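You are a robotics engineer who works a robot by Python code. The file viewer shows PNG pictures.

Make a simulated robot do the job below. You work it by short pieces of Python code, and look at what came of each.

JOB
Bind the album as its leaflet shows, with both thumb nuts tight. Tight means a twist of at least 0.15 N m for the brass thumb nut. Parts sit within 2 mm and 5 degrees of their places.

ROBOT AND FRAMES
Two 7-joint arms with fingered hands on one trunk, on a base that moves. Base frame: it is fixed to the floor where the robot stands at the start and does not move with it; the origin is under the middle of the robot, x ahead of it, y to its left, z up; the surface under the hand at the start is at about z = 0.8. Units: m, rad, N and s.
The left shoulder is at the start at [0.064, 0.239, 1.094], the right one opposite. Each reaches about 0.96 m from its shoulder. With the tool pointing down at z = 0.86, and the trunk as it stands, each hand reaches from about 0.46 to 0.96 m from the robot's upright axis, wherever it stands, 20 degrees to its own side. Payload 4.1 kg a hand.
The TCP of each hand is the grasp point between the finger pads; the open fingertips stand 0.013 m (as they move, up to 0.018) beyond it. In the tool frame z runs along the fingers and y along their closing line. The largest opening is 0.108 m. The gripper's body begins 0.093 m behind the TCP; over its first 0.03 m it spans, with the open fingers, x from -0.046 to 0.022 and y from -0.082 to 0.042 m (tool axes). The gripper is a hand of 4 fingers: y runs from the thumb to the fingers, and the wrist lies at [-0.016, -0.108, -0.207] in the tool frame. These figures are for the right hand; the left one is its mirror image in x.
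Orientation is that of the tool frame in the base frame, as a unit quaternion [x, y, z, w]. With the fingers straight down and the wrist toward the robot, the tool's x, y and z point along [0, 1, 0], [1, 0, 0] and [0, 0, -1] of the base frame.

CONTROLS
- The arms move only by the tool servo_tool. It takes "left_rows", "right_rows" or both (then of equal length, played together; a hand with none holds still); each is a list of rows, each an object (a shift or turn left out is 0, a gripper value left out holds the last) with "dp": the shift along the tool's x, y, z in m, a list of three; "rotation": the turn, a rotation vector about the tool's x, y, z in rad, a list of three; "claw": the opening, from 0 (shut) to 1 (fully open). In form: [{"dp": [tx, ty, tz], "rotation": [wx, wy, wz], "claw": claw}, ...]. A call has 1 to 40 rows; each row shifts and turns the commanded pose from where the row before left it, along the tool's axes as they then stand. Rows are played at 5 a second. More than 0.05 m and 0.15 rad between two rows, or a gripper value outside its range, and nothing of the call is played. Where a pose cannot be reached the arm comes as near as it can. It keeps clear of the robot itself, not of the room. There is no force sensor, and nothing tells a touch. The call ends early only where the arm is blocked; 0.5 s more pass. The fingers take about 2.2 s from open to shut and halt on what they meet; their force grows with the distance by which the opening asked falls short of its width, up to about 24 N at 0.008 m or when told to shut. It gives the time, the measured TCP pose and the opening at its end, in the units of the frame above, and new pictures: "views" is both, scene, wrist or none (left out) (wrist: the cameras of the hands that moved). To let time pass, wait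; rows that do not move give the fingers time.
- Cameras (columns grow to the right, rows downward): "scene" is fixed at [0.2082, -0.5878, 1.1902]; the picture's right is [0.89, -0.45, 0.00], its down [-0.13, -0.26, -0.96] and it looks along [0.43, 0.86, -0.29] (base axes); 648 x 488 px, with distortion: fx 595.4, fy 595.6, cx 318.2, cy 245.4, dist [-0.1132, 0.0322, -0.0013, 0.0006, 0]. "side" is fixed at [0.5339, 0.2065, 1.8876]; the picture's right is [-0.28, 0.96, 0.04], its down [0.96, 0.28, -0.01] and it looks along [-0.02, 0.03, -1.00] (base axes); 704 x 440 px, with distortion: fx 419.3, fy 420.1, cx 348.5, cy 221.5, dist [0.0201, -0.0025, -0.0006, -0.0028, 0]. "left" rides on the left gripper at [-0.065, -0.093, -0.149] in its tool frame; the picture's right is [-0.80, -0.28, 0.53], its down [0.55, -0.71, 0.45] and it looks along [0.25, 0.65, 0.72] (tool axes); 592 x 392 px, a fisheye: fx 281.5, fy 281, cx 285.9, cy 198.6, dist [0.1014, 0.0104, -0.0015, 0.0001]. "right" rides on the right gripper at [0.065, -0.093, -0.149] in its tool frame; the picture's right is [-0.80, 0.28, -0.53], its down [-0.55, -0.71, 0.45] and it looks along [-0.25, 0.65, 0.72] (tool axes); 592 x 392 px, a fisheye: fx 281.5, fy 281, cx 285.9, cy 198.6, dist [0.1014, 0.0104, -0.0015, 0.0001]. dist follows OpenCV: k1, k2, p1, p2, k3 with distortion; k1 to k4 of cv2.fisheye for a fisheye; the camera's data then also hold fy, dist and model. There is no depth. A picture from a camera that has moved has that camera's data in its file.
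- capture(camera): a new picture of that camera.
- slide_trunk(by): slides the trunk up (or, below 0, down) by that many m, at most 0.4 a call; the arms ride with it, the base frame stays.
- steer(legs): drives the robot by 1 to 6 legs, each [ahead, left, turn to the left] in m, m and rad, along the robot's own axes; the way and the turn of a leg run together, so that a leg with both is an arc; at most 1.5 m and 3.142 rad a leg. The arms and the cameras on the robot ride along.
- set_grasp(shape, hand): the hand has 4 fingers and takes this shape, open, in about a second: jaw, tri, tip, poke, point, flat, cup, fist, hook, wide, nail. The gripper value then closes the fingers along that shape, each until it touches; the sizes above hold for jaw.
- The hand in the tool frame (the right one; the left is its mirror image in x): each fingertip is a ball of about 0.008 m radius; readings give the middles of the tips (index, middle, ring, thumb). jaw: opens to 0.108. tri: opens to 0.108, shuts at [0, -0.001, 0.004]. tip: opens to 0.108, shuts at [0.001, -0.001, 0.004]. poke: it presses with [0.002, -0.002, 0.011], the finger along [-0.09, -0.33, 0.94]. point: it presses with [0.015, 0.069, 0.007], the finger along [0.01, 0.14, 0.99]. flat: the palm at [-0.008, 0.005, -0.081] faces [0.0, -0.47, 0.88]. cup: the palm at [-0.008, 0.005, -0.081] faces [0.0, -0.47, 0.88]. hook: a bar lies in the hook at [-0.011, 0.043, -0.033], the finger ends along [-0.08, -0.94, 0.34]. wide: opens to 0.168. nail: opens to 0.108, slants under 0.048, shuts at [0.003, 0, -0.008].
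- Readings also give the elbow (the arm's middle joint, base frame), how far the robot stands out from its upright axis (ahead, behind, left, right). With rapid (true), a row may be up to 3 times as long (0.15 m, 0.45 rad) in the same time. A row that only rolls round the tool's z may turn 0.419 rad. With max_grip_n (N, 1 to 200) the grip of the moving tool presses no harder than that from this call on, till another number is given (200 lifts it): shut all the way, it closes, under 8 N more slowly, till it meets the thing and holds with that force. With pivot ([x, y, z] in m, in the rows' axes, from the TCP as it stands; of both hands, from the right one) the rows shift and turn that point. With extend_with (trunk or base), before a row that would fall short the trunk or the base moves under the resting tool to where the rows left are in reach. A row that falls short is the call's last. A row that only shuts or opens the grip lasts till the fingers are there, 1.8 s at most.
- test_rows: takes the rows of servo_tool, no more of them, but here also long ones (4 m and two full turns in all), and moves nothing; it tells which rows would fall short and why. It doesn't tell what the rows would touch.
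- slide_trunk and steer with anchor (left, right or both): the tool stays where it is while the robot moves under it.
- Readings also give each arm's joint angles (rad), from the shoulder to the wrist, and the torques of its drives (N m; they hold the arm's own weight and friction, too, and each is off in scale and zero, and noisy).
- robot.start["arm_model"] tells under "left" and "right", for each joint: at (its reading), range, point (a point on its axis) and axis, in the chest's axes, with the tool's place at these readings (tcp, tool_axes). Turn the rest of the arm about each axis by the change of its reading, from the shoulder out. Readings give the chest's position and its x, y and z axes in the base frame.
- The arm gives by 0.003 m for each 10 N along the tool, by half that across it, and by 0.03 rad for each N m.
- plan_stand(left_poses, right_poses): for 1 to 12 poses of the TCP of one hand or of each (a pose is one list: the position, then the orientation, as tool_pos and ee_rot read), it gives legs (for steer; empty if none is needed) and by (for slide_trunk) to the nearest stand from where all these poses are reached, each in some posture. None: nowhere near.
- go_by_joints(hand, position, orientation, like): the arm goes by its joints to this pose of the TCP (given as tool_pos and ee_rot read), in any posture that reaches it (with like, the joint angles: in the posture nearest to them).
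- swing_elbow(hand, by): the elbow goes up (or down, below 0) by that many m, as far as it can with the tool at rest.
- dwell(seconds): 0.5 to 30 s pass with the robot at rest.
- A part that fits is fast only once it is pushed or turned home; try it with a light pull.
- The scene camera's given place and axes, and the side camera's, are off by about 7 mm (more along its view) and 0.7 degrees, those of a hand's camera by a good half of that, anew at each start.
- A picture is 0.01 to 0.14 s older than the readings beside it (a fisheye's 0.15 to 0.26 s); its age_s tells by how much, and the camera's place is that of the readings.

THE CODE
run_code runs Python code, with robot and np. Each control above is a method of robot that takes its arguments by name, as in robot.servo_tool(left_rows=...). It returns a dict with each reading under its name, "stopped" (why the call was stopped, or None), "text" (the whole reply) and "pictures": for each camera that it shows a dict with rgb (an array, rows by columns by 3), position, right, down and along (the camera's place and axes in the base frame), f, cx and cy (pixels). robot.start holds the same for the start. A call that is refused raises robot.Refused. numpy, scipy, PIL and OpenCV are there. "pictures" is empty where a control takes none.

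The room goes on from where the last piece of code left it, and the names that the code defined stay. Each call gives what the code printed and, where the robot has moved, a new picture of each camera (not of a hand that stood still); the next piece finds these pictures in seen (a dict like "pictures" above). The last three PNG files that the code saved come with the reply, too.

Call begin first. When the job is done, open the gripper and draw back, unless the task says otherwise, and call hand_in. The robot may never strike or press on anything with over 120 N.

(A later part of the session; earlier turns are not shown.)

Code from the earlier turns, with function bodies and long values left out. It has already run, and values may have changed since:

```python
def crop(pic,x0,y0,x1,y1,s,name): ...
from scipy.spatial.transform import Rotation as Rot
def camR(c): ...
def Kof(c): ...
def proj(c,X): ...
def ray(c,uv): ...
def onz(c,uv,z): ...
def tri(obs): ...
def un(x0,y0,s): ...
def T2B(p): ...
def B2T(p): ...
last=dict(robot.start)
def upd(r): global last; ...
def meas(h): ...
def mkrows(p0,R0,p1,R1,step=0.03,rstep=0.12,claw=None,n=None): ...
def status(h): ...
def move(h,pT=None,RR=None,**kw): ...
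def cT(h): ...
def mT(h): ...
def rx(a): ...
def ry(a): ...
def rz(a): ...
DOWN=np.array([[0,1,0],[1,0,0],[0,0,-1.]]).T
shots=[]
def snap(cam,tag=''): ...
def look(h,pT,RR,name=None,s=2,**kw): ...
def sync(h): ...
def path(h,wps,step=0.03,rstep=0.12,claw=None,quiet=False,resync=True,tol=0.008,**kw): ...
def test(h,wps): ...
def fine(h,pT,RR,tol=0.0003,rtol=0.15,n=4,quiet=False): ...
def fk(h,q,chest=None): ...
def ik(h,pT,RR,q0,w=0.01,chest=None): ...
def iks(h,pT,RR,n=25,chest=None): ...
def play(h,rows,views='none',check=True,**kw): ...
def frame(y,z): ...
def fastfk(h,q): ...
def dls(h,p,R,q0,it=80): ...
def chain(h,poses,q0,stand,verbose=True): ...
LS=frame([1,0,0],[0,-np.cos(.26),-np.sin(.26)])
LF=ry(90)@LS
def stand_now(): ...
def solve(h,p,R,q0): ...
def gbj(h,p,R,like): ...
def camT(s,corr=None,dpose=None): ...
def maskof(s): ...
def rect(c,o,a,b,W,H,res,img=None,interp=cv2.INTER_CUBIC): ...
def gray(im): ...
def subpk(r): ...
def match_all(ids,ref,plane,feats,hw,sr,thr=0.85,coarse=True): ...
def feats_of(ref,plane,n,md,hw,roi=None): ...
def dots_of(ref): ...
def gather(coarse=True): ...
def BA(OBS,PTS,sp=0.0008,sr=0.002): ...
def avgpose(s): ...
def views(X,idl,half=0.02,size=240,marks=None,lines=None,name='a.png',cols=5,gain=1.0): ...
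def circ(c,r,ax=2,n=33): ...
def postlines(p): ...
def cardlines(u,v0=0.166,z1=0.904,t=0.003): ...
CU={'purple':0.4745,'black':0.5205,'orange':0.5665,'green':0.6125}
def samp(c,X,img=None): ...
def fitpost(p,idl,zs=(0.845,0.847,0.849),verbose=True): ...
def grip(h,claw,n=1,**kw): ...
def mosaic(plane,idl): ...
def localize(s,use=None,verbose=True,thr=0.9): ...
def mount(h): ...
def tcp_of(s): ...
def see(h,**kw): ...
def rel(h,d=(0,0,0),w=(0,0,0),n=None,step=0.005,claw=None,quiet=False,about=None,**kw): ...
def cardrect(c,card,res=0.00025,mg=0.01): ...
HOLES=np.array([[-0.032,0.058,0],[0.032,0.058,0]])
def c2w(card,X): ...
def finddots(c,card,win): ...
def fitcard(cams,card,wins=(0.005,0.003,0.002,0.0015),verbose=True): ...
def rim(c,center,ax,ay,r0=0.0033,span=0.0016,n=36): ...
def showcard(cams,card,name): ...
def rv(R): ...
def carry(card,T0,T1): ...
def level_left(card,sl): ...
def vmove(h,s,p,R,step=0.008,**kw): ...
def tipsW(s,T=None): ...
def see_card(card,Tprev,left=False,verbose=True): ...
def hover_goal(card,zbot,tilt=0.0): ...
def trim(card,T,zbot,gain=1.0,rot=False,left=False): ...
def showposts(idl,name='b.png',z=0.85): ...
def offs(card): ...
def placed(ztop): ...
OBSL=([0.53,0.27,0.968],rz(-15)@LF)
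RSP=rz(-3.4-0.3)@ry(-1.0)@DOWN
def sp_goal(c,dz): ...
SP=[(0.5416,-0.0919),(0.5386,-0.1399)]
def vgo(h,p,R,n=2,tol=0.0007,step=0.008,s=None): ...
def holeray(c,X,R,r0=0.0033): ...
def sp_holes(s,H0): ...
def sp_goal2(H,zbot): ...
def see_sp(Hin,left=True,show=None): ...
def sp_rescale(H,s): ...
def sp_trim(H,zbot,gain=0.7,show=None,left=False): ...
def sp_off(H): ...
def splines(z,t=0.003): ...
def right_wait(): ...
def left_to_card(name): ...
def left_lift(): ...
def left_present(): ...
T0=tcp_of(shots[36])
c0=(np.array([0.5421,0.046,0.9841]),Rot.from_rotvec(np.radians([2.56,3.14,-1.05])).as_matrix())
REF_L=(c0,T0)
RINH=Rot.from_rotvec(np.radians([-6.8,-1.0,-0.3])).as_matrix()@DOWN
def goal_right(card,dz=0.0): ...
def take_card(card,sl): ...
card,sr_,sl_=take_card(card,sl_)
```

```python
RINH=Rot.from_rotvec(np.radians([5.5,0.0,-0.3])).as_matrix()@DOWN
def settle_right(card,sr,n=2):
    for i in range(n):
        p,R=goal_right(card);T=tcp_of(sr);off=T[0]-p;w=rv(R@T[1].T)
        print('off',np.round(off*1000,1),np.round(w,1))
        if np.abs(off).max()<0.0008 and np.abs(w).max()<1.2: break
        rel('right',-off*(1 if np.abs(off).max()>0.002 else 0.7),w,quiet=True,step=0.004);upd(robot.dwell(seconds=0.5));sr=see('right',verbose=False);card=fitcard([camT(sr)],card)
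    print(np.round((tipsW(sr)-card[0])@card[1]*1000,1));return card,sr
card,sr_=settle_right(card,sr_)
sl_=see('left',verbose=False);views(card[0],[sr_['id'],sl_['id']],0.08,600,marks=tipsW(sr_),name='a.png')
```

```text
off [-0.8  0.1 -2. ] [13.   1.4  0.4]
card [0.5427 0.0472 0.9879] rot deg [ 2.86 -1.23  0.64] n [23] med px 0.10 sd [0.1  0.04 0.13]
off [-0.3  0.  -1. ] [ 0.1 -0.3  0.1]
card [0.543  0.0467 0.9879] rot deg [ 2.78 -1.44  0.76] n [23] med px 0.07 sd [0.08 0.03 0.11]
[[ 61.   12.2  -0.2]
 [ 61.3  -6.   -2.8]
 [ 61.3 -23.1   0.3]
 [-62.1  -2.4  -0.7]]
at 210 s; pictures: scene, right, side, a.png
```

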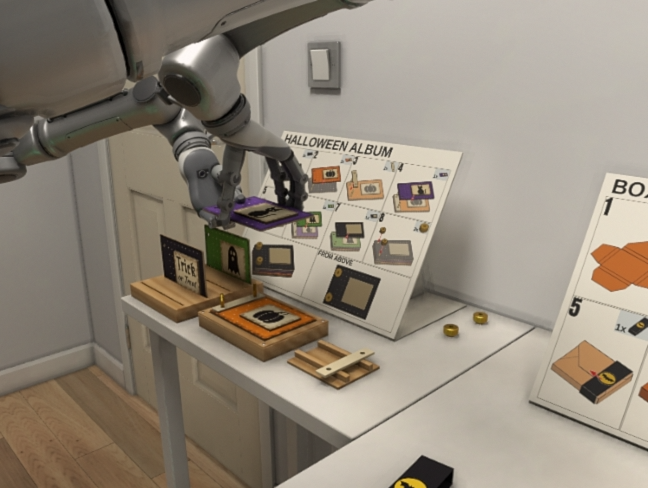

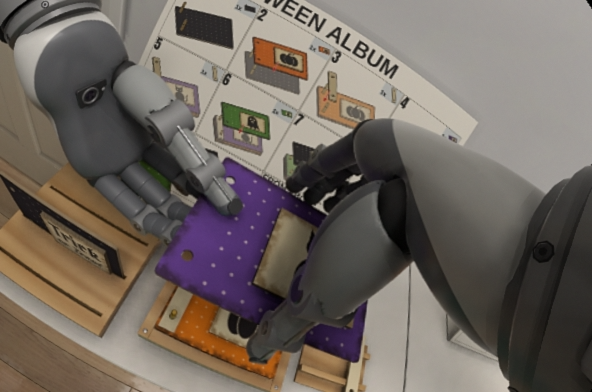

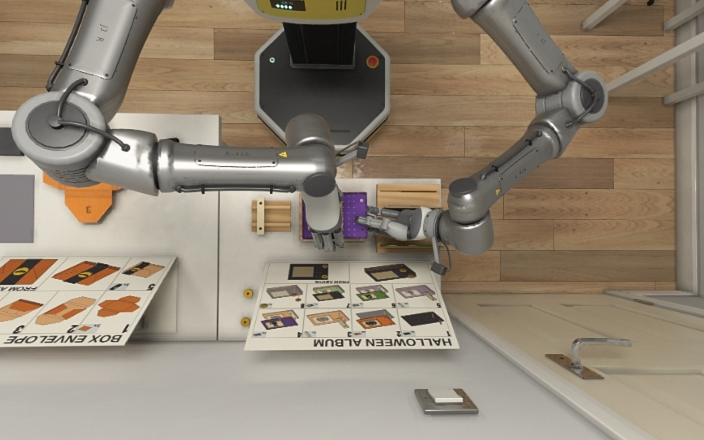

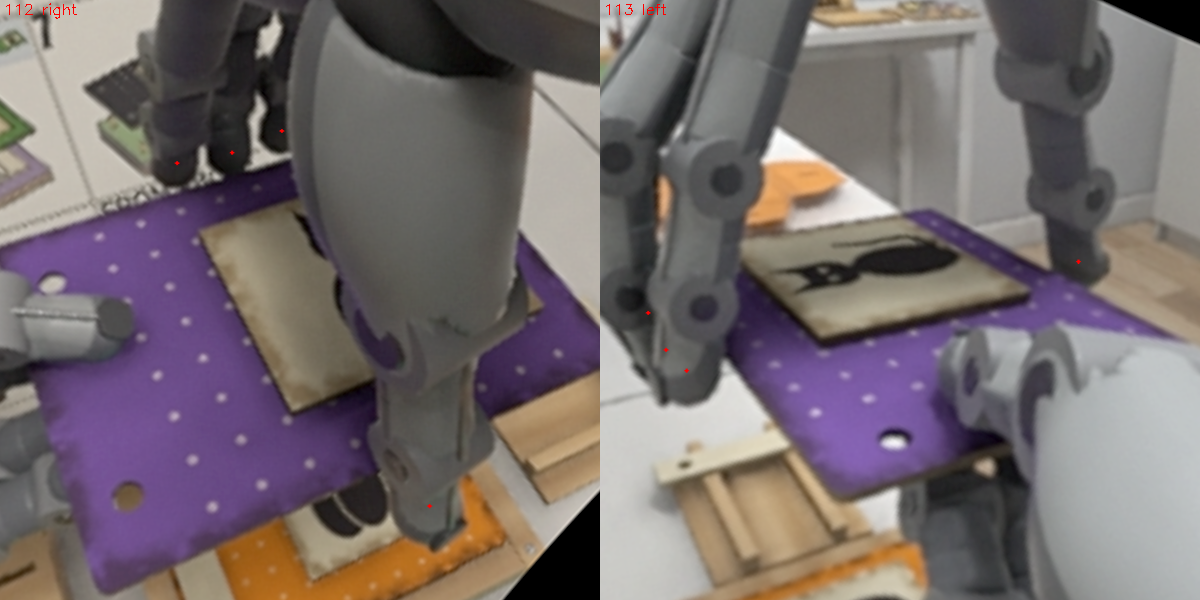

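```python
def handover(card):
    grip('right',0.85,1,max_grip_n=12);grip('right',0.85,2)
    sr=see('right',verbose=False);card=fitcard([camT(sr)],card);print(np.round((tipsW(sr)-card[0])@card[1]*1000,1))
    assert 0.094<last['right_opening']<0.103
    grip('left',0.15,2)
    card,T,s=see_card(card,tcp_of(sr))
    return card,T,s
card,T,s=handover(card)
rel('left',[0.012,0.05,0],step=0.015,quiet=True)
card,T,s=see_card(card,T)
```

```text
right open 0.098 tips [[9.3, 55.1, 4.1], [-10.1, 55.6, 4.1], [-27.1, 56.8, 0.1], [-6.9, -55.5, 3.4]]
right open 0.0983 tips [[7.7, 55.0, 4.1], [-10.2, 56.1, 4.6], [-27.1, 56.8, 0.1], [-6.9, -55.5, 3.4]]
card [0.5425 0.0467 0.9882] rot deg [ 3.   -2.42  0.44] n [23] med px 0.07 sd [0.08 0.03 0.11]
[[ 55.   12.1  -2.3]
 [ 56.   -5.7  -4.5]
 [ 56.7 -23.   -1.6]
 [-55.5  -2.2  -1.1]]
left open 0.0166 tips [[-9.3, 15.4, 5.3], [9.8, 15.7, 4.0], [27.9, 15.7, 0.3], [0.1, -16.3, 3.2]]
115 t 213.1 hole-post n [2.48 6.82] f [2.41 7.35] zbot [986.6 989.4] rot [ 2.56 -2.51  0.44] in hand [53.1 -0.2  9.9] [-5.7  -1.04 -0.04] tcp [542.3  51.  990.2]
116 t 214.4 hole-post n [2.51 6.64] f [2.44 7.29] zbot [986.1 989.1] rot [ 2.38 -2.62  0.55] in hand [53.1 -0.2 10.1] [-5.9  -1.11  0.04] tcp [542.4  50.9 990. ]
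at 214 s; pictures: scene, right, left, side
```

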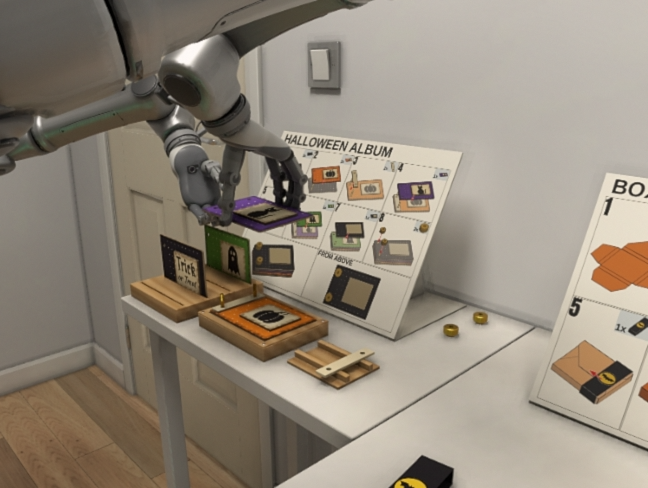

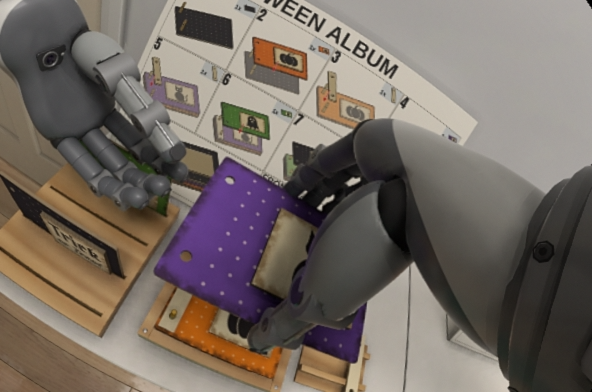

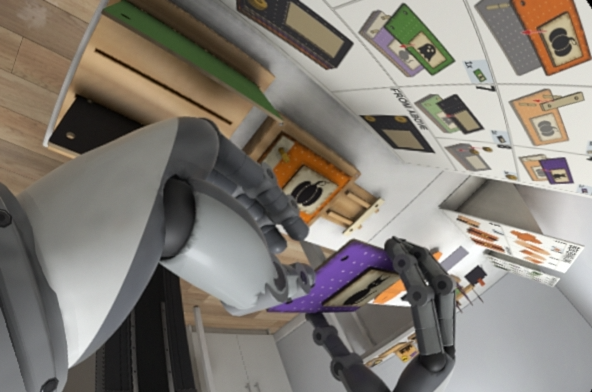

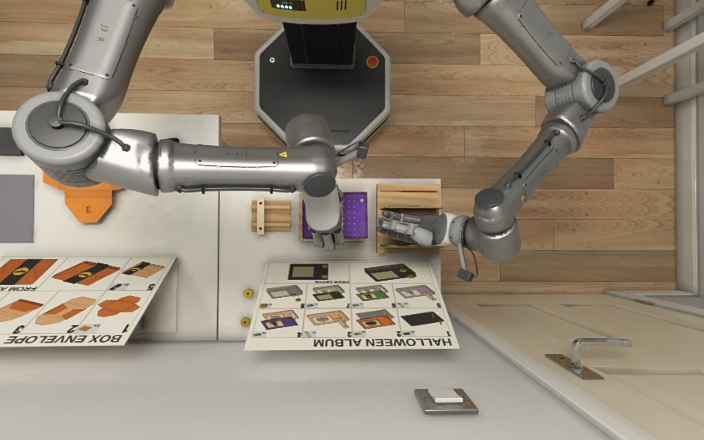

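```python
OBS2=([0.52,0.225,0.968],rz(-20)@LF)
def hover(card,T):
    move('left',*OBS2,step=0.02,rstep=0.1,quiet=True)
    card,T,s=see_card(card,T)
    d,w,H=hover_goal(card,0.864);rel('right',d,w,about=H,step=0.015,quiet=True);upd(robot.dwell(seconds=0.5))
    card,T,s=see_card(card,T)
    card,T,s=trim(card,T,0.8565,0.8,rot=True)
    for i in range(3):
        if offs(card).max()<0.5: break
        card,T,s=trim(card,T,0.8560,0.6)
    sl=see('left');fitcard([camT(sl)],card);showposts([s['id'],sl['id']]);return card,T,s
card,T,s=hover(card,T)
```

```text
117 t 215.9 hole-post n [2.67 6.76] f [2.6  7.35] zbot [985.6 988.6] rot [ 1.96 -2.7   0.49] in hand [53.  -0.2 10.6] [-6.3  -1.19 -0.02] tcp [542.5  51.  989.9]
118 t 218.8 hole-post n [-0.53  0.25] f [-0.53  0.53] zbot [865.3 865. ] rot [0.3  0.3  0.16] in hand [53.1 -0.5 10.2] [-6.19 -0.81  0.43] tcp [539.4  44.5 869.3]
cmd [ 0.42 -0.31 -8.66] [-0.3  -0.3  -0.25]
119 t 220.8 hole-post n [-0.23  0.19] f [-0.23  0.76] zbot [855.7 856. ] rot [ 0.11 -0.24  0.42] in hand [53.3 -0.5 10.1] [-6.01 -1.04  0.63] tcp [539.7  44.4 860.2]
cmd [ 0.14 -0.29  0.12] [ 0.    0.   -0.51]
120 t 222.0 hole-post n [-0.22  0.15] f [-0.22  0.22] zbot [856.7 856.4] rot [ 0.23  0.21 -0.03] in hand [53.4 -0.7  9.5] [-5.82 -0.64  0.74] tcp [539.3  44.  860.4]
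loc left 121 {'leaf': 38} d mm [ 0.44  1.31 -0.46] mrad [-2.3 -0.3 -0.1] med px 0.08 sd [0.12 0.18 0.22]
card [0.5401 0.0411 0.859 ] rot deg [ 0.16 -0.06  0.1 ] n [22] med px 0.18 sd [0.33 0.63 0.51]
at 222 s; pictures: scene, right, left, side, b.png
```

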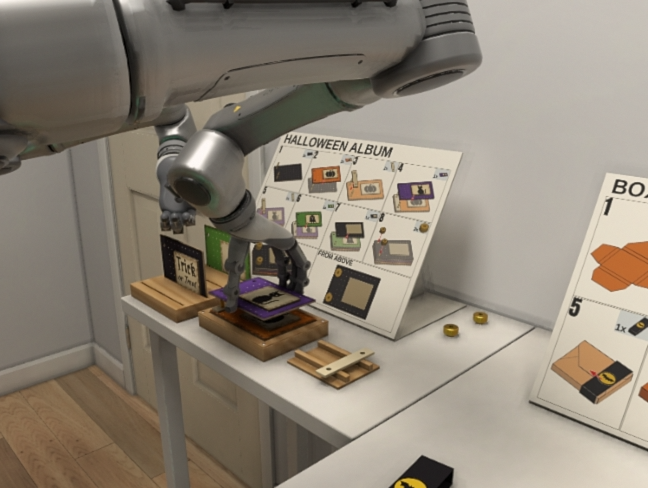

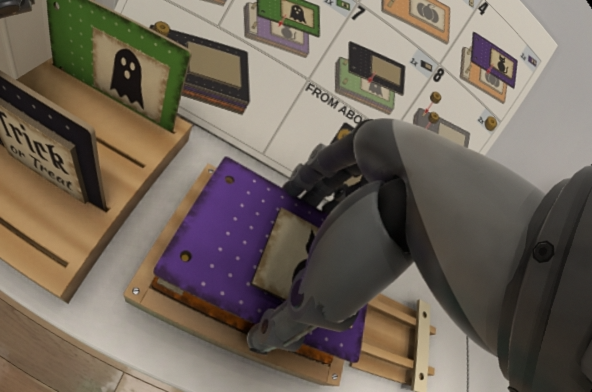

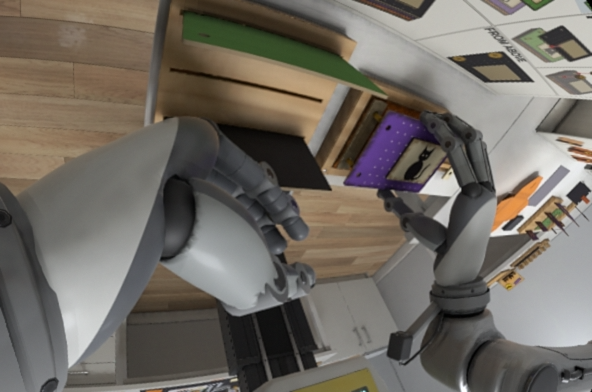

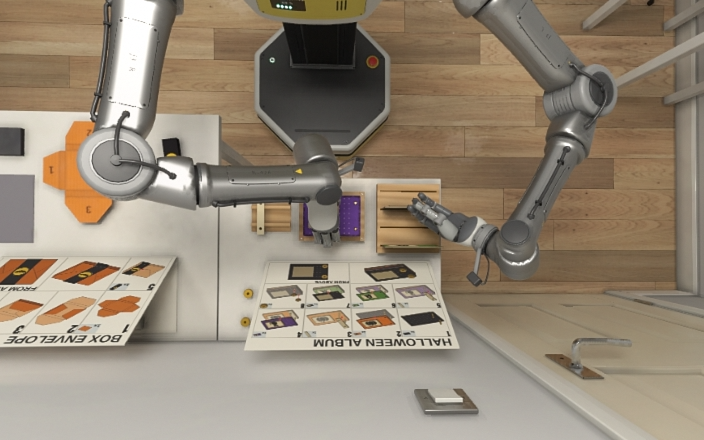

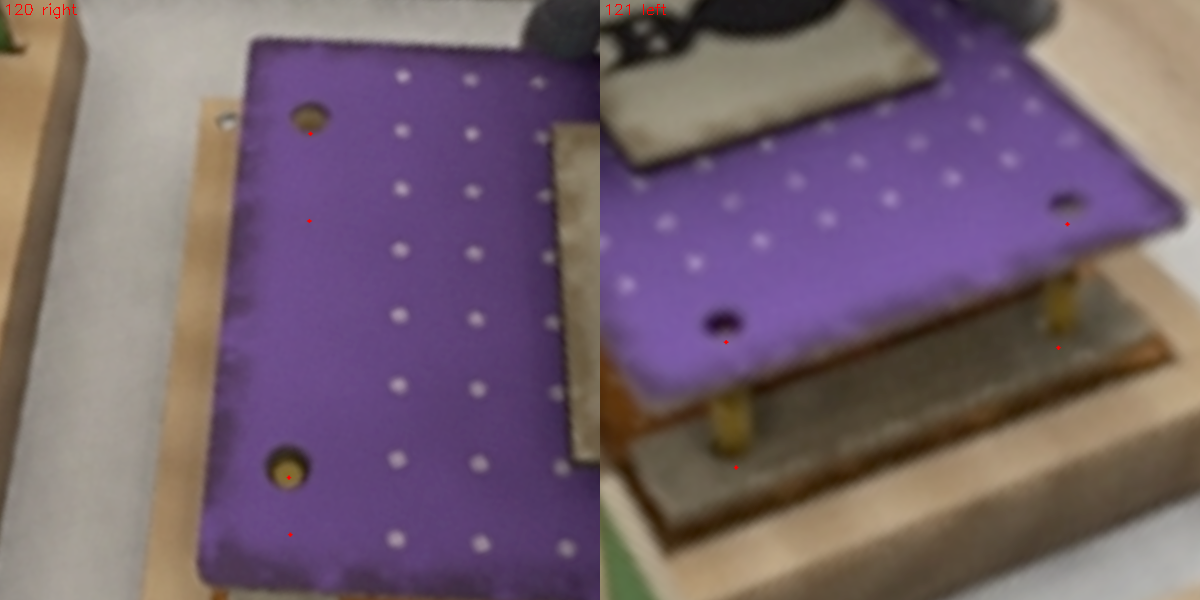

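```python
def insert(card,T,zrest):
    r0=rv(card[1]@DOWN@T[1].T)
    card,T,s=trim(card,T,0.8505,0.5)
    zb=c2w(card,HOLES-[0,0,0.0025])[:,2];r1=rv(card[1]@DOWN@T[1].T)
    if zb.max()>0.8525 or np.abs(r1-r0).max()>2:
        print('CAUGHT?');return card,T,s,False
    zb=zb.mean();tipz=tipsW(s)[:,2].min();zgoal=max(zrest+0.0005,zb-(tipz-0.8345));print('goal',zgoal)
    card,T,s=trim(card,T,(zb+zgoal)/2,0.5)
    card,T,s=trim(card,T,zgoal,0.5);print(tipsW(s)[:,2])
    return card,T,s,True
card,T,s,ok=insert(card,T,0.8308)
sl_=see('left');showposts([s['id'],sl_['id']],z=0.84)
```

```text
cmd [ 0.11 -0.09 -6.05] [0. 0. 0.]
122 t 223.8 hole-post n [ 0.42 -0.02] f [ 0.42 -0.11] zbot [850.3 850.2] rot [-0.26  0.13 -0.17] in hand [53.3 -0.6 10. ] [-6.3  -0.67  0.6 ] tcp [539.9  43.9 854.6]
goal 0.836579761176258
cmd [-0.21  0.03 -6.84] [0. 0. 0.]
123 t 225.6 hole-post n [ 0.41 -0.02] f [0.41 0.08] zbot [843.5 843.4] rot [-0.31  0.09  0.  ] in hand [53.3 -0.6 10. ] [-6.37 -0.76  0.73] tcp [540.   43.9 847.8]
cmd [-0.21 -0.02 -6.86] [ 0.    0.   -0.09]
124 t 227.4 hole-post n [ 0.07 -0.06] f [ 0.07 -0.27] zbot [836.9 836.9] rot [-0.77  0.06 -0.27] in hand [53.1 -0.4 10.5] [-6.82 -0.78  0.5 ] tcp [539.4  43.9 841.7]
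[0.8381 0.8356 0.8379 0.8385]
loc left 125 {'leaf': 37} d mm [ 0.5   1.3  -0.51] mrad [-2.9 -0.1  1.1] med px 0.07 sd [0.13 0.18 0.22]
at 227 s; pictures: scene, right, side, b.png
```

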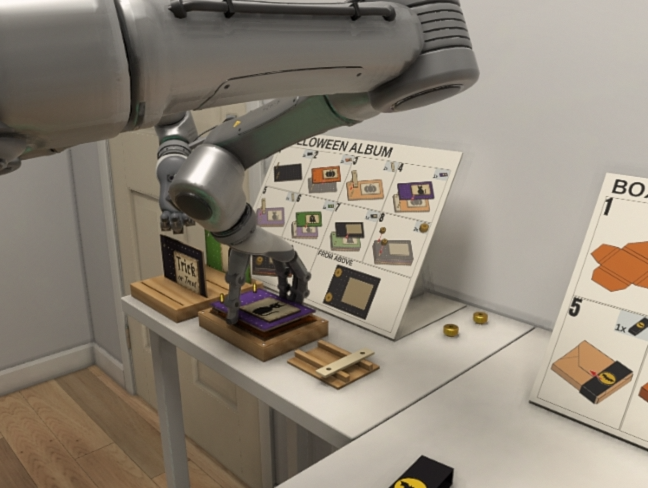

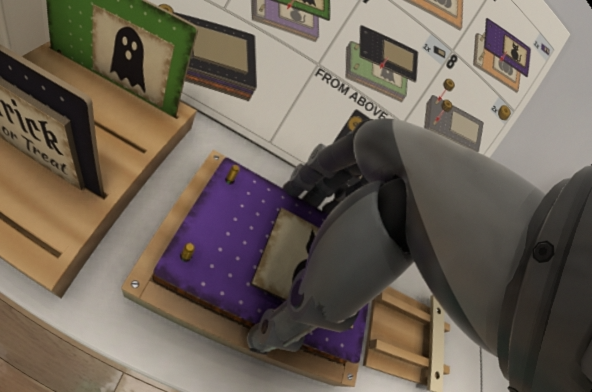

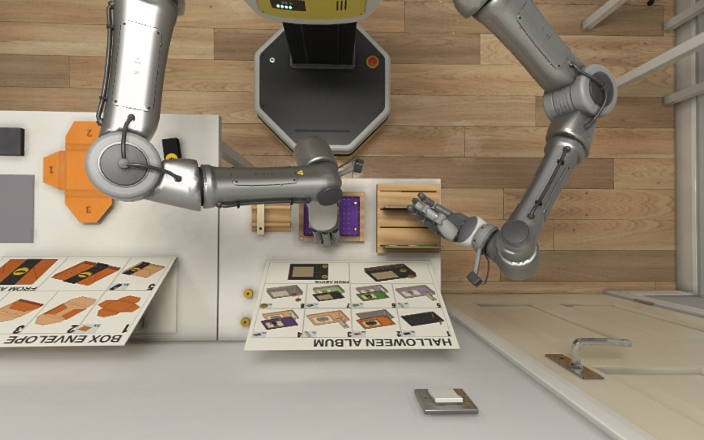

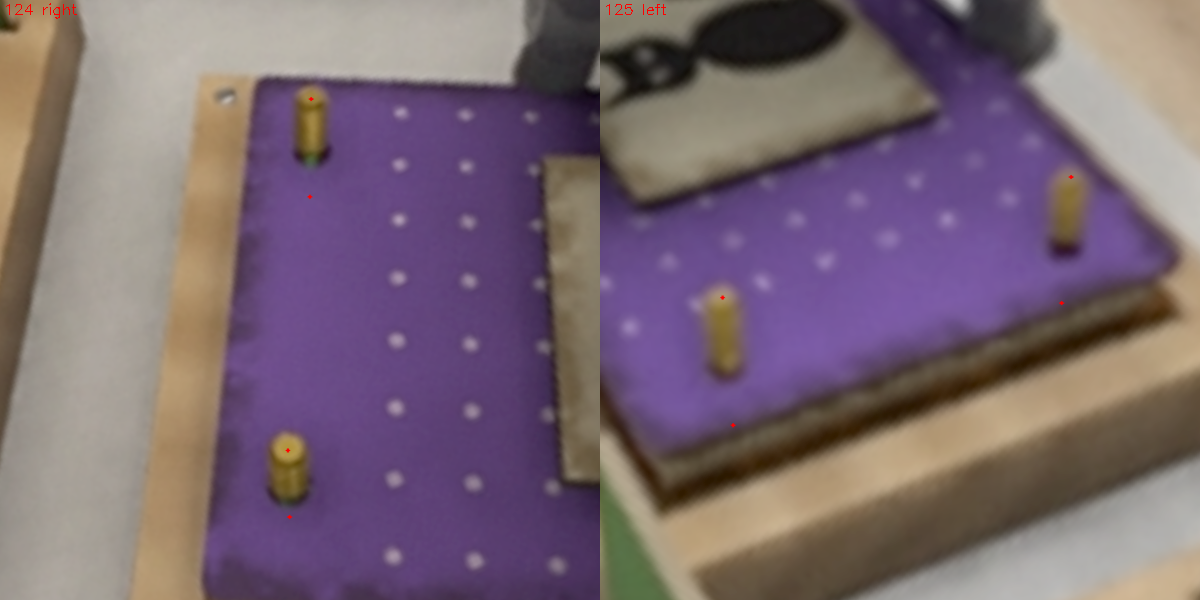

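```python
def release_card(ztop):
    grip('right',1.0,2)
    rel('right',[0,0,0.04],step=0.006,quiet=True);upd(robot.dwell(seconds=0.5))
    c,s,sl=placed(ztop);showposts([s['id'],sl['id']],z=0.84);return c
rel('right',[0,0,-0.0015],quiet=True)
card=release_card(0.8333)
move('left',*OBSL,step=0.015,rstep=0.08,quiet=True)
move('right',[0.5386,-0.135,0.875],DOWN,step=0.02)
r=upd(robot.set_grasp(shape='tip',hand='right'));grip('right',1.0,2)
s=see('right');print(sp_holes(s,np.array([[0.5065,-0.1396,0.8182],[0.5704,-0.1401,0.8182]])))
s=vgo('right',sp_goal(SP[1],0.015),RSP,s=s)
s=vgo('right',sp_goal(SP[1],0.0),RSP,s=s,step=0.004)
print(tipsW(s)[[0,3]])
sl_=see('left');sc=snap('scene')
views([*SP[1],0.818],[s['id'],sl_['id'],sc['id']],0.07,500,marks=tipsW(s)[[0,3]],name='a.png')
```

```text
right open 0.1047 tips [[9.3, 60.2, 4.0], [-10.1, 62.0, 3.9], [-28.3, 63.0, -0.1], [-6.5, -61.5, 1.6]]
loc right 126 {'leaf': 75, 'scr': 2} d mm [-0.5  -0.59  0.09] mrad [2.  0.7 0.7] med px 0.05 sd [0.08 0.11 0.16]
loc left 127 {'leaf': 37} d mm [ 0.54  1.36 -0.54] mrad [-2.9 -0.   1.2] med px 0.07 sd [0.13 0.18 0.22]
card [0.5397 0.04   0.8344] rot deg [ 0.1  -0.07 -0.2 ] n [25] med px 0.10 sd [0.09 0.04 0.18]
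right t=235.9 T [ 0.5382 -0.1364  0.876 ] err mm [-0.4 -1.4  1. ] deg [-0.02  0.41 -0.24] open 0.1046 q [ 1.63  0.96 -1.76  2.13 -2.29  1.14 -1.37]
right open 0.104 tips [[-0.4, 61.3, 2.7], [-9.1, -3.9, -50.7], [-27.5, -8.0, -58.6], [-6.5, -61.5, 1.6]]
loc right 128 {'leaf': 23} d mm [ 0.17  0.58 -0.31] mrad [0.1 0.1 0.3] med px 0.05 sd [0.15 0.13 0.17]
[(array([ 0.5064, -0.1398,  0.8182]), np.float64(3.433020125617653), np.float64(0.04392789985820955)), (array([ 0.5706, -0.1399,  0.8182]), np.float64(3.4146226061100275), np.float64(0.03451551008504139))]
vgo off mm [-0.3  -0.15  0.01] deg [0.41 0.   0.3 ]
vgo off mm [ 0.04  0.14 -0.33] deg [-0.07 -0.19 -0.13]
[[ 0.5994 -0.1411  0.8187]
 [ 0.4765 -0.139   0.8173]]
loc left 132 {'leaf': 53} d mm [ 0.39  1.56 -0.95] mrad [-2.2  0.   0.3] med px 0.08 sd [0.1  0.15 0.19]
at 242 s; pictures: scene, right, left, side, b.png, a.png
```

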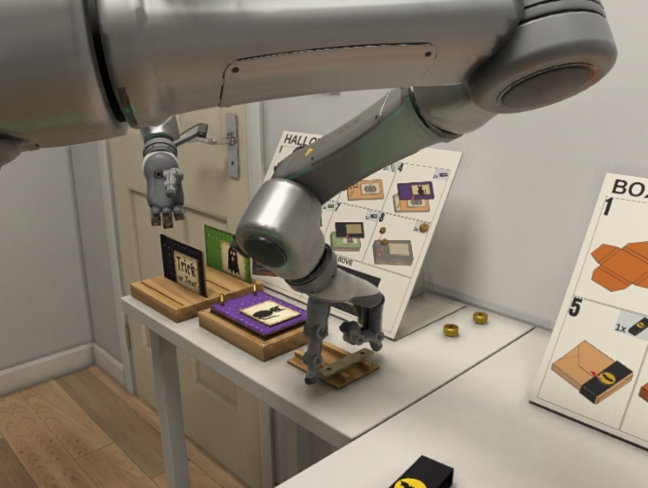

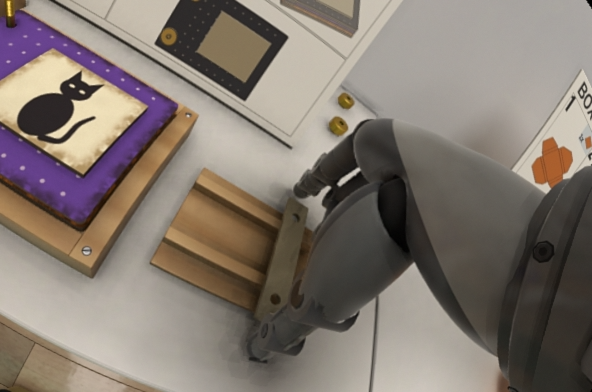

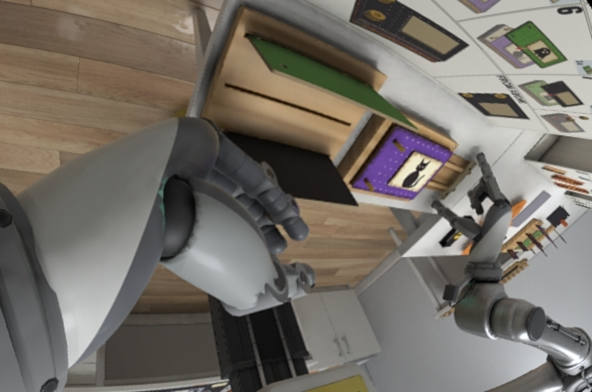

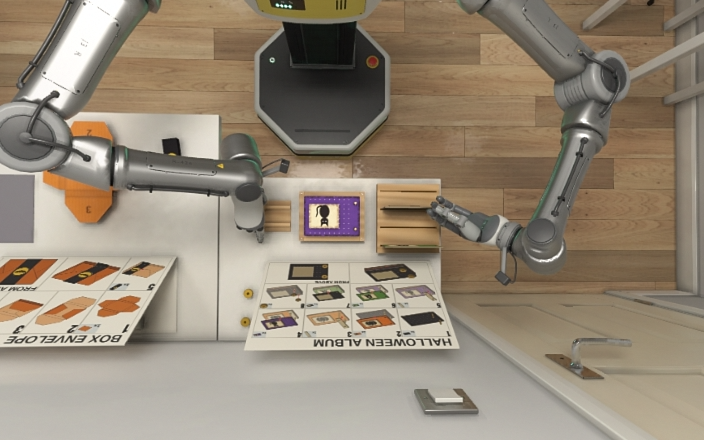

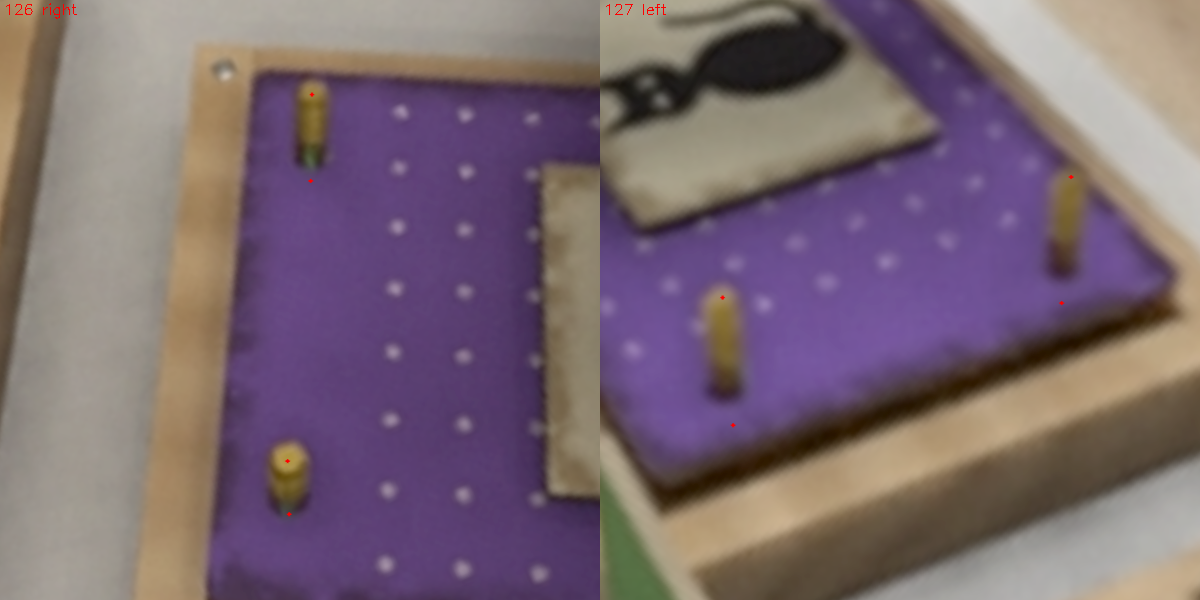

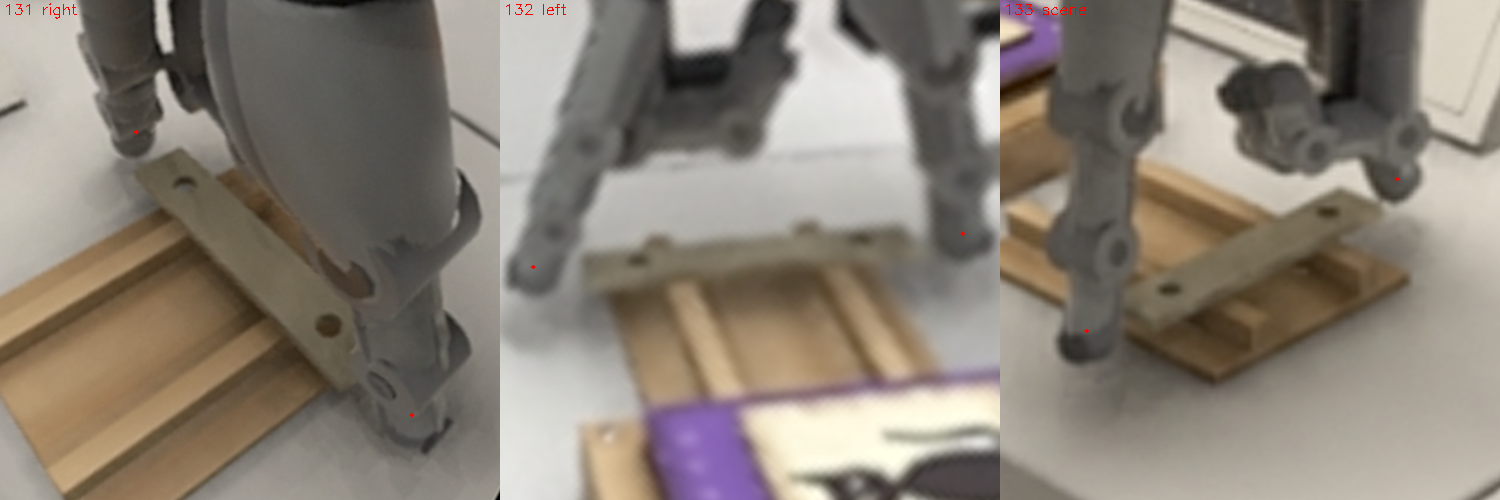

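```python
grip('right',0.80,1,max_grip_n=10);grip('right',0.80,3)
s0=see('right');print(tipsW(s0)[[0,3]])
o=sp_holes(s0,np.array([[0.5065,-0.1396,0.8182],[0.5704,-0.1401,0.8182]]));print(o);H0=np.array([a[0] for a in o]);print(np.linalg.norm(H0[0]-H0[1]))
T0=tcp_of(s0);Hin=(H0-T0[0])@T0[1];print(Hin*1000)
rel('right',[0,0,0.012],step=0.004,quiet=True);rel('right',[0,0,0.045],step=0.012,quiet=True)
d,w,c_=sp_goal2(H0+[0,0,0.057],0.875);rel('right',d,w,about=c_,step=0.02)
upd(robot.dwell(seconds=0.5))
H,s=see_sp(Hin,show='a.png')
```

```text
right open 0.0923 tips [[0.8, 53.1, 5.0], [-9.1, -4.0, -55.7], [-26.8, -8.3, -65.4], [-6.5, -51.4, 2.6]]
right open 0.0927 tips [[0.8, 53.1, 5.0], [-9.2, -2.8, -64.5], [-27.5, -3.2, -71.1], [-5.8, -51.1, 3.5]]
loc right 134 {'leaf': 9} d mm [ 0.03  0.13 -0.21] mrad [ 1.6  0.1 -0.4] med px 0.06 sd [0.19 0.14 0.18]
[[ 0.5914 -0.1394  0.8163]
 [ 0.487  -0.139   0.8156]]
[(array([ 0.5079, -0.1398,  0.8182]), np.float64(3.503719068237593), np.float64(0.03182257542104616)), (array([ 0.572 , -0.1394,  0.8182]), np.float64(3.5131466892470464), np.float64(0.04154722311308379))]
0.06416081263876458
[[ -5.2018 -30.1673   1.3463]
 [ -0.4888  33.8064   2.675 ]]
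right t=251.0 T [0.5386 0.1026 0.8814] err mm [-0.1 -0.5  1.5] deg [ 0.02 -0.02 -0.25] open 0.0918 q [ 1.68  0.33 -1.6   1.71 -2.16  1.42 -1.22]
135 hole-post n [-0.53  0.51] f [-0.19  0.3 ] zbot [874.9 874.9] len 64.34 slip [-0.2 -0.2 -0.5 -0. ] tcp [537.6 101.6 879.9] r 3.5 3.5 stereo-mono [-0.11  0.14  0.19] [-0.36  0.22  0.38] e [[0.1, 0.0], [0.0, 0.0]] rl 3.2 3.1
at 251 s; pictures: scene, right, side, a.png
```

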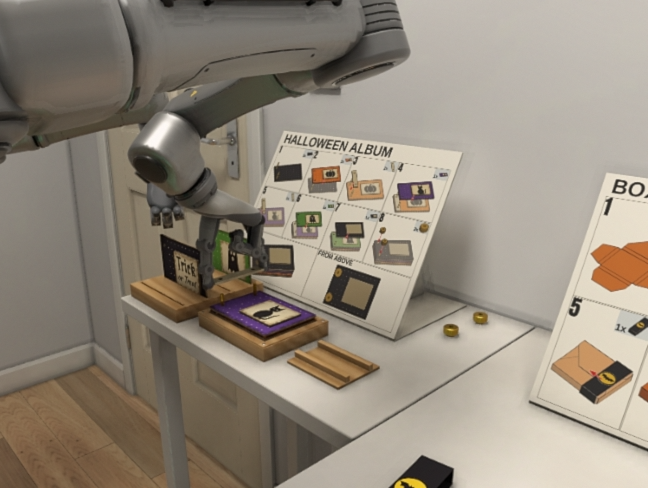

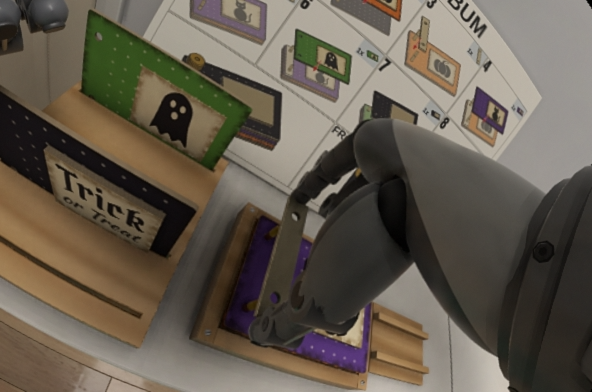

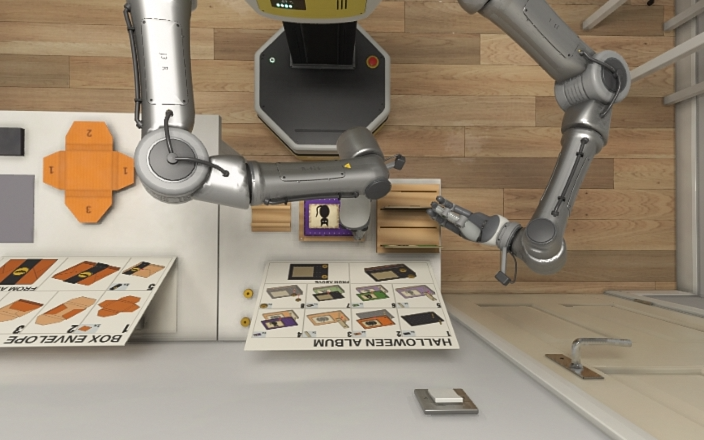

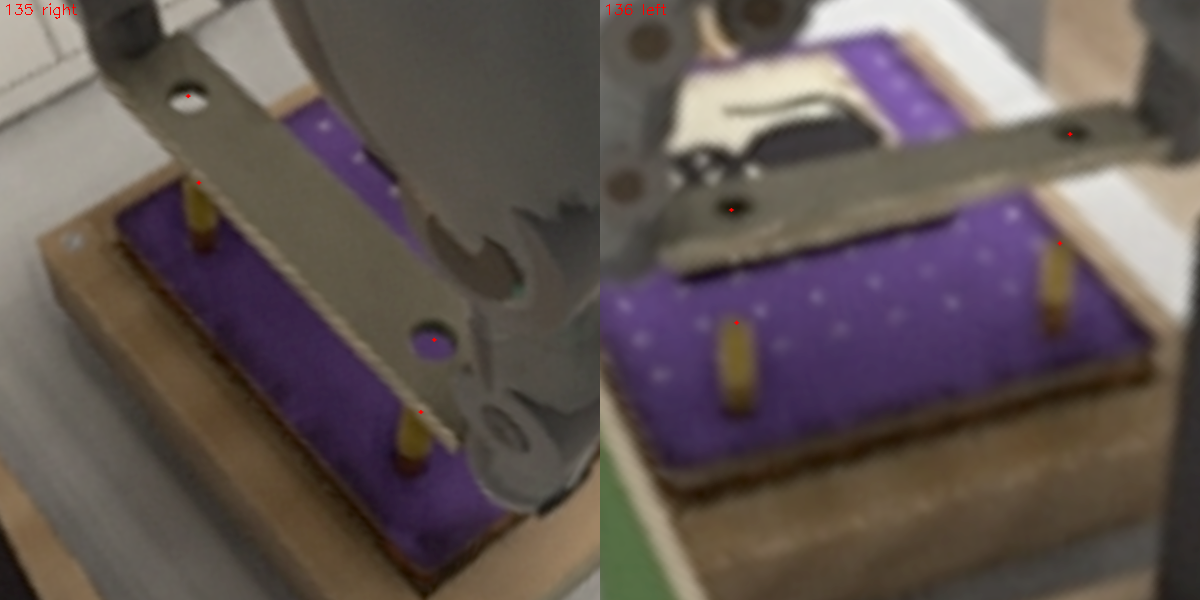

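```python
H=H+[-0.00025,0.00018,0.0003];T=tcp_of(s);Hin=(H-T[0])@T[1]
H,s=sp_trim(H,0.8570)
for i in range(3):
    if sp_off(H)<0.6: break
    H,s=sp_trim(H,0.856,0.55)
H,s=sp_trim(H,0.852,0.5,show='a.png');print(tipsW(s)[[0,3]])
```

```text
cmd [  0.43  -0.41 -18.21] [0. 0. 0.]
137 hole-post n [-0.44  0.68] f [-0.26  0.38] zbot [857.4 857.4] len 64.19 slip [ 0.   0.1 -0.1  0. ] tcp [537.8 101.6 862. ] r 3.5 3.5
cmd [ 0.19 -0.29 -1.38] [0.   0.   0.26]
138 hole-post n [0.16 1.11] f [0.17 1.02] zbot [856.1 856.2] len 64.01 slip [ 0.1  0.1  0.2 -0.2] tcp [538.4 102.  860.8] r 3.6 3.7
cmd [-0.09 -0.59 -0.14] [0. 0. 0.]
139 hole-post n [-0.21  0.36] f [-0.15  0.28] zbot [855.9 855.9] len 64.05 slip [ 0.   0.2  0.1 -0.1] tcp [538.  101.3 860.5] r 3.5 3.7
cmd [ 0.09 -0.16 -3.86] [0. 0. 0.]
140 hole-post n [ 0.04 -0.03] f [ 0.42 -0.28] zbot [851.4 851.4] len 64.38 slip [-0.1  0.2 -0.1  0.2] tcp [538.3 101.  856.1] r 3.6 3.6 stereo-mono [-0.15  0.2   0.15] [-0.41  0.28  0.39] e [[0.2, 0.1], [0.1, 0.1]] rl 3.1 3.2
[[0.5914 0.0974 0.8514]
 [0.487  0.0989 0.8515]]
at 258 s; pictures: scene, right, side, a.png
```

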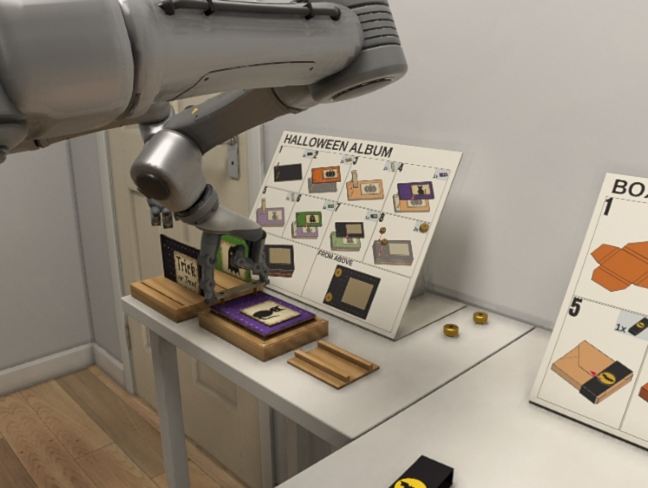

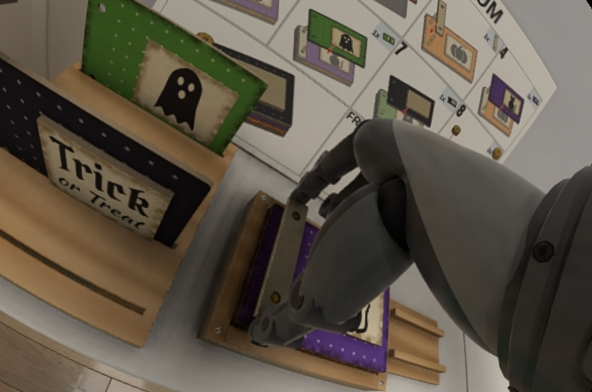

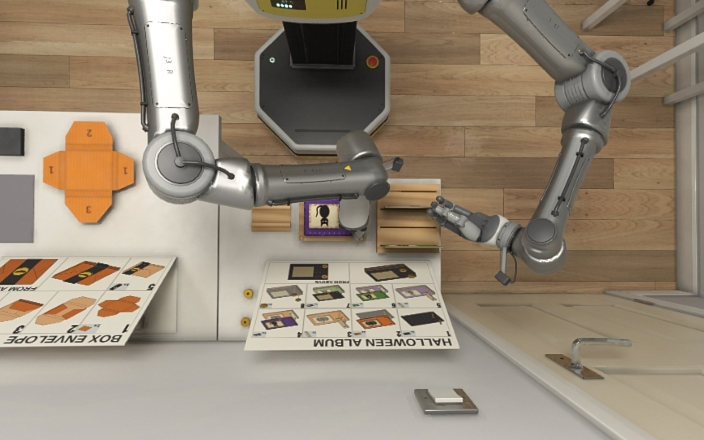

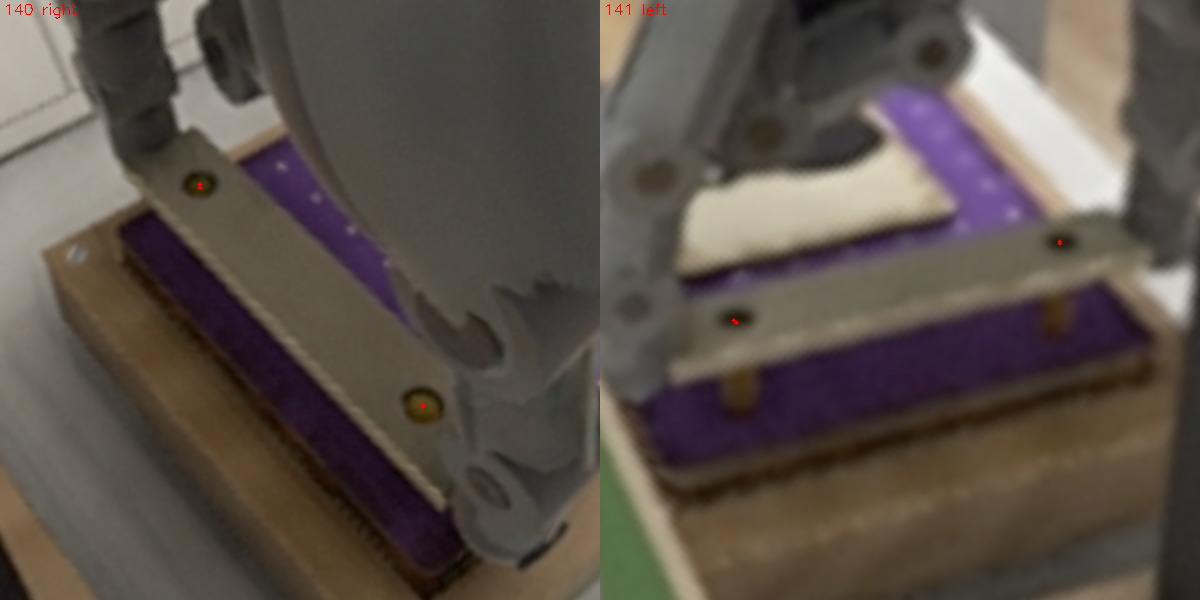

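```python
rel('right',[-0.0001,0,-0.009],step=0.002,quiet=True);upd(robot.dwell(seconds=0.5))
s=see('right',verbose=False);print(tcp_of(s)[0],tipsW(s)[[0,3]])
grip('right',1.0,2)
rel('right',[0,0,0.04],step=0.006,quiet=True)
move('right',[0.54,0.0,0.90],DOWN,step=0.02);upd(robot.dwell(seconds=0.5))
s=see('right');sl_=see('left');sc=snap('scene')
views([0.54,0.098,0.84],[s['id'],sl_['id'],sc['id']],0.06,500,name='b.png',lines=splines(0.8374))
fitcard([camT(s)],(np.array([0.5395,0.04,0.8344]),np.eye(3)))
right_wait()
s=left_to_card('green')
```

```text
[0.5384 0.1007 0.8479] [[0.5917 0.0986 0.8447]
 [0.4871 0.0987 0.8433]]
right open 0.1055 tips [[-0.1, 60.5, 2.8], [-9.3, -3.8, -51.3], [-27.1, -8.0, -60.2], [-6.6, -60.9, 1.6]]
right t=265.6 T [ 0.5383 -0.0001  0.9003] err mm [-1.7 -0.1  0.3] deg [-0.11  0.34  0.01] open 0.1055 q [ 1.68  0.62 -1.63  1.95 -2.17  1.31 -1.31]
loc right 143 {'leaf': 78, 'scr': 2} d mm [-0.32  0.22  0.19] mrad [ 1.8  0.  -0.8] med px 0.05 sd [0.07 0.1  0.14]
loc left 144 {'leaf': 53} d mm [ 0.62  1.25 -0.68] mrad [-1.9  0.1  0.3] med px 0.07 sd [0.1  0.15 0.19]
card [0.5396 0.04   0.8346] rot deg [ 0.27 -0.08 -0.11] n [30] med px 0.10 sd [0.07 0.03 0.15]
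right t=267.9 T [ 0.5423 -0.0789  1.0502] err mm [2.3 1.1 0.2] deg [ 0.16 -0.02  0.01] open 0.1055 q [ 1.86  0.99 -1.52  2.06 -1.88  1.3  -1.59]
left t=273.1 T [0.6137 0.3423 0.867 ] err mm [ 0.7  2.3 -1. ] deg [-0.16  0.32  0.29] open 0.0166 q [ 0.16  0.81  0.03  1.61  1.97 -0.93  0.26]
vgo off mm [-0.31 -0.11 -0.04] deg [-0.12  0.24 -0.22]
vgo off mm [-0.63  0.02  0.14] deg [ 0.04  0.08 -0.24]
at 278 s; pictures: scene, right, left, side, b.png, a.png
```

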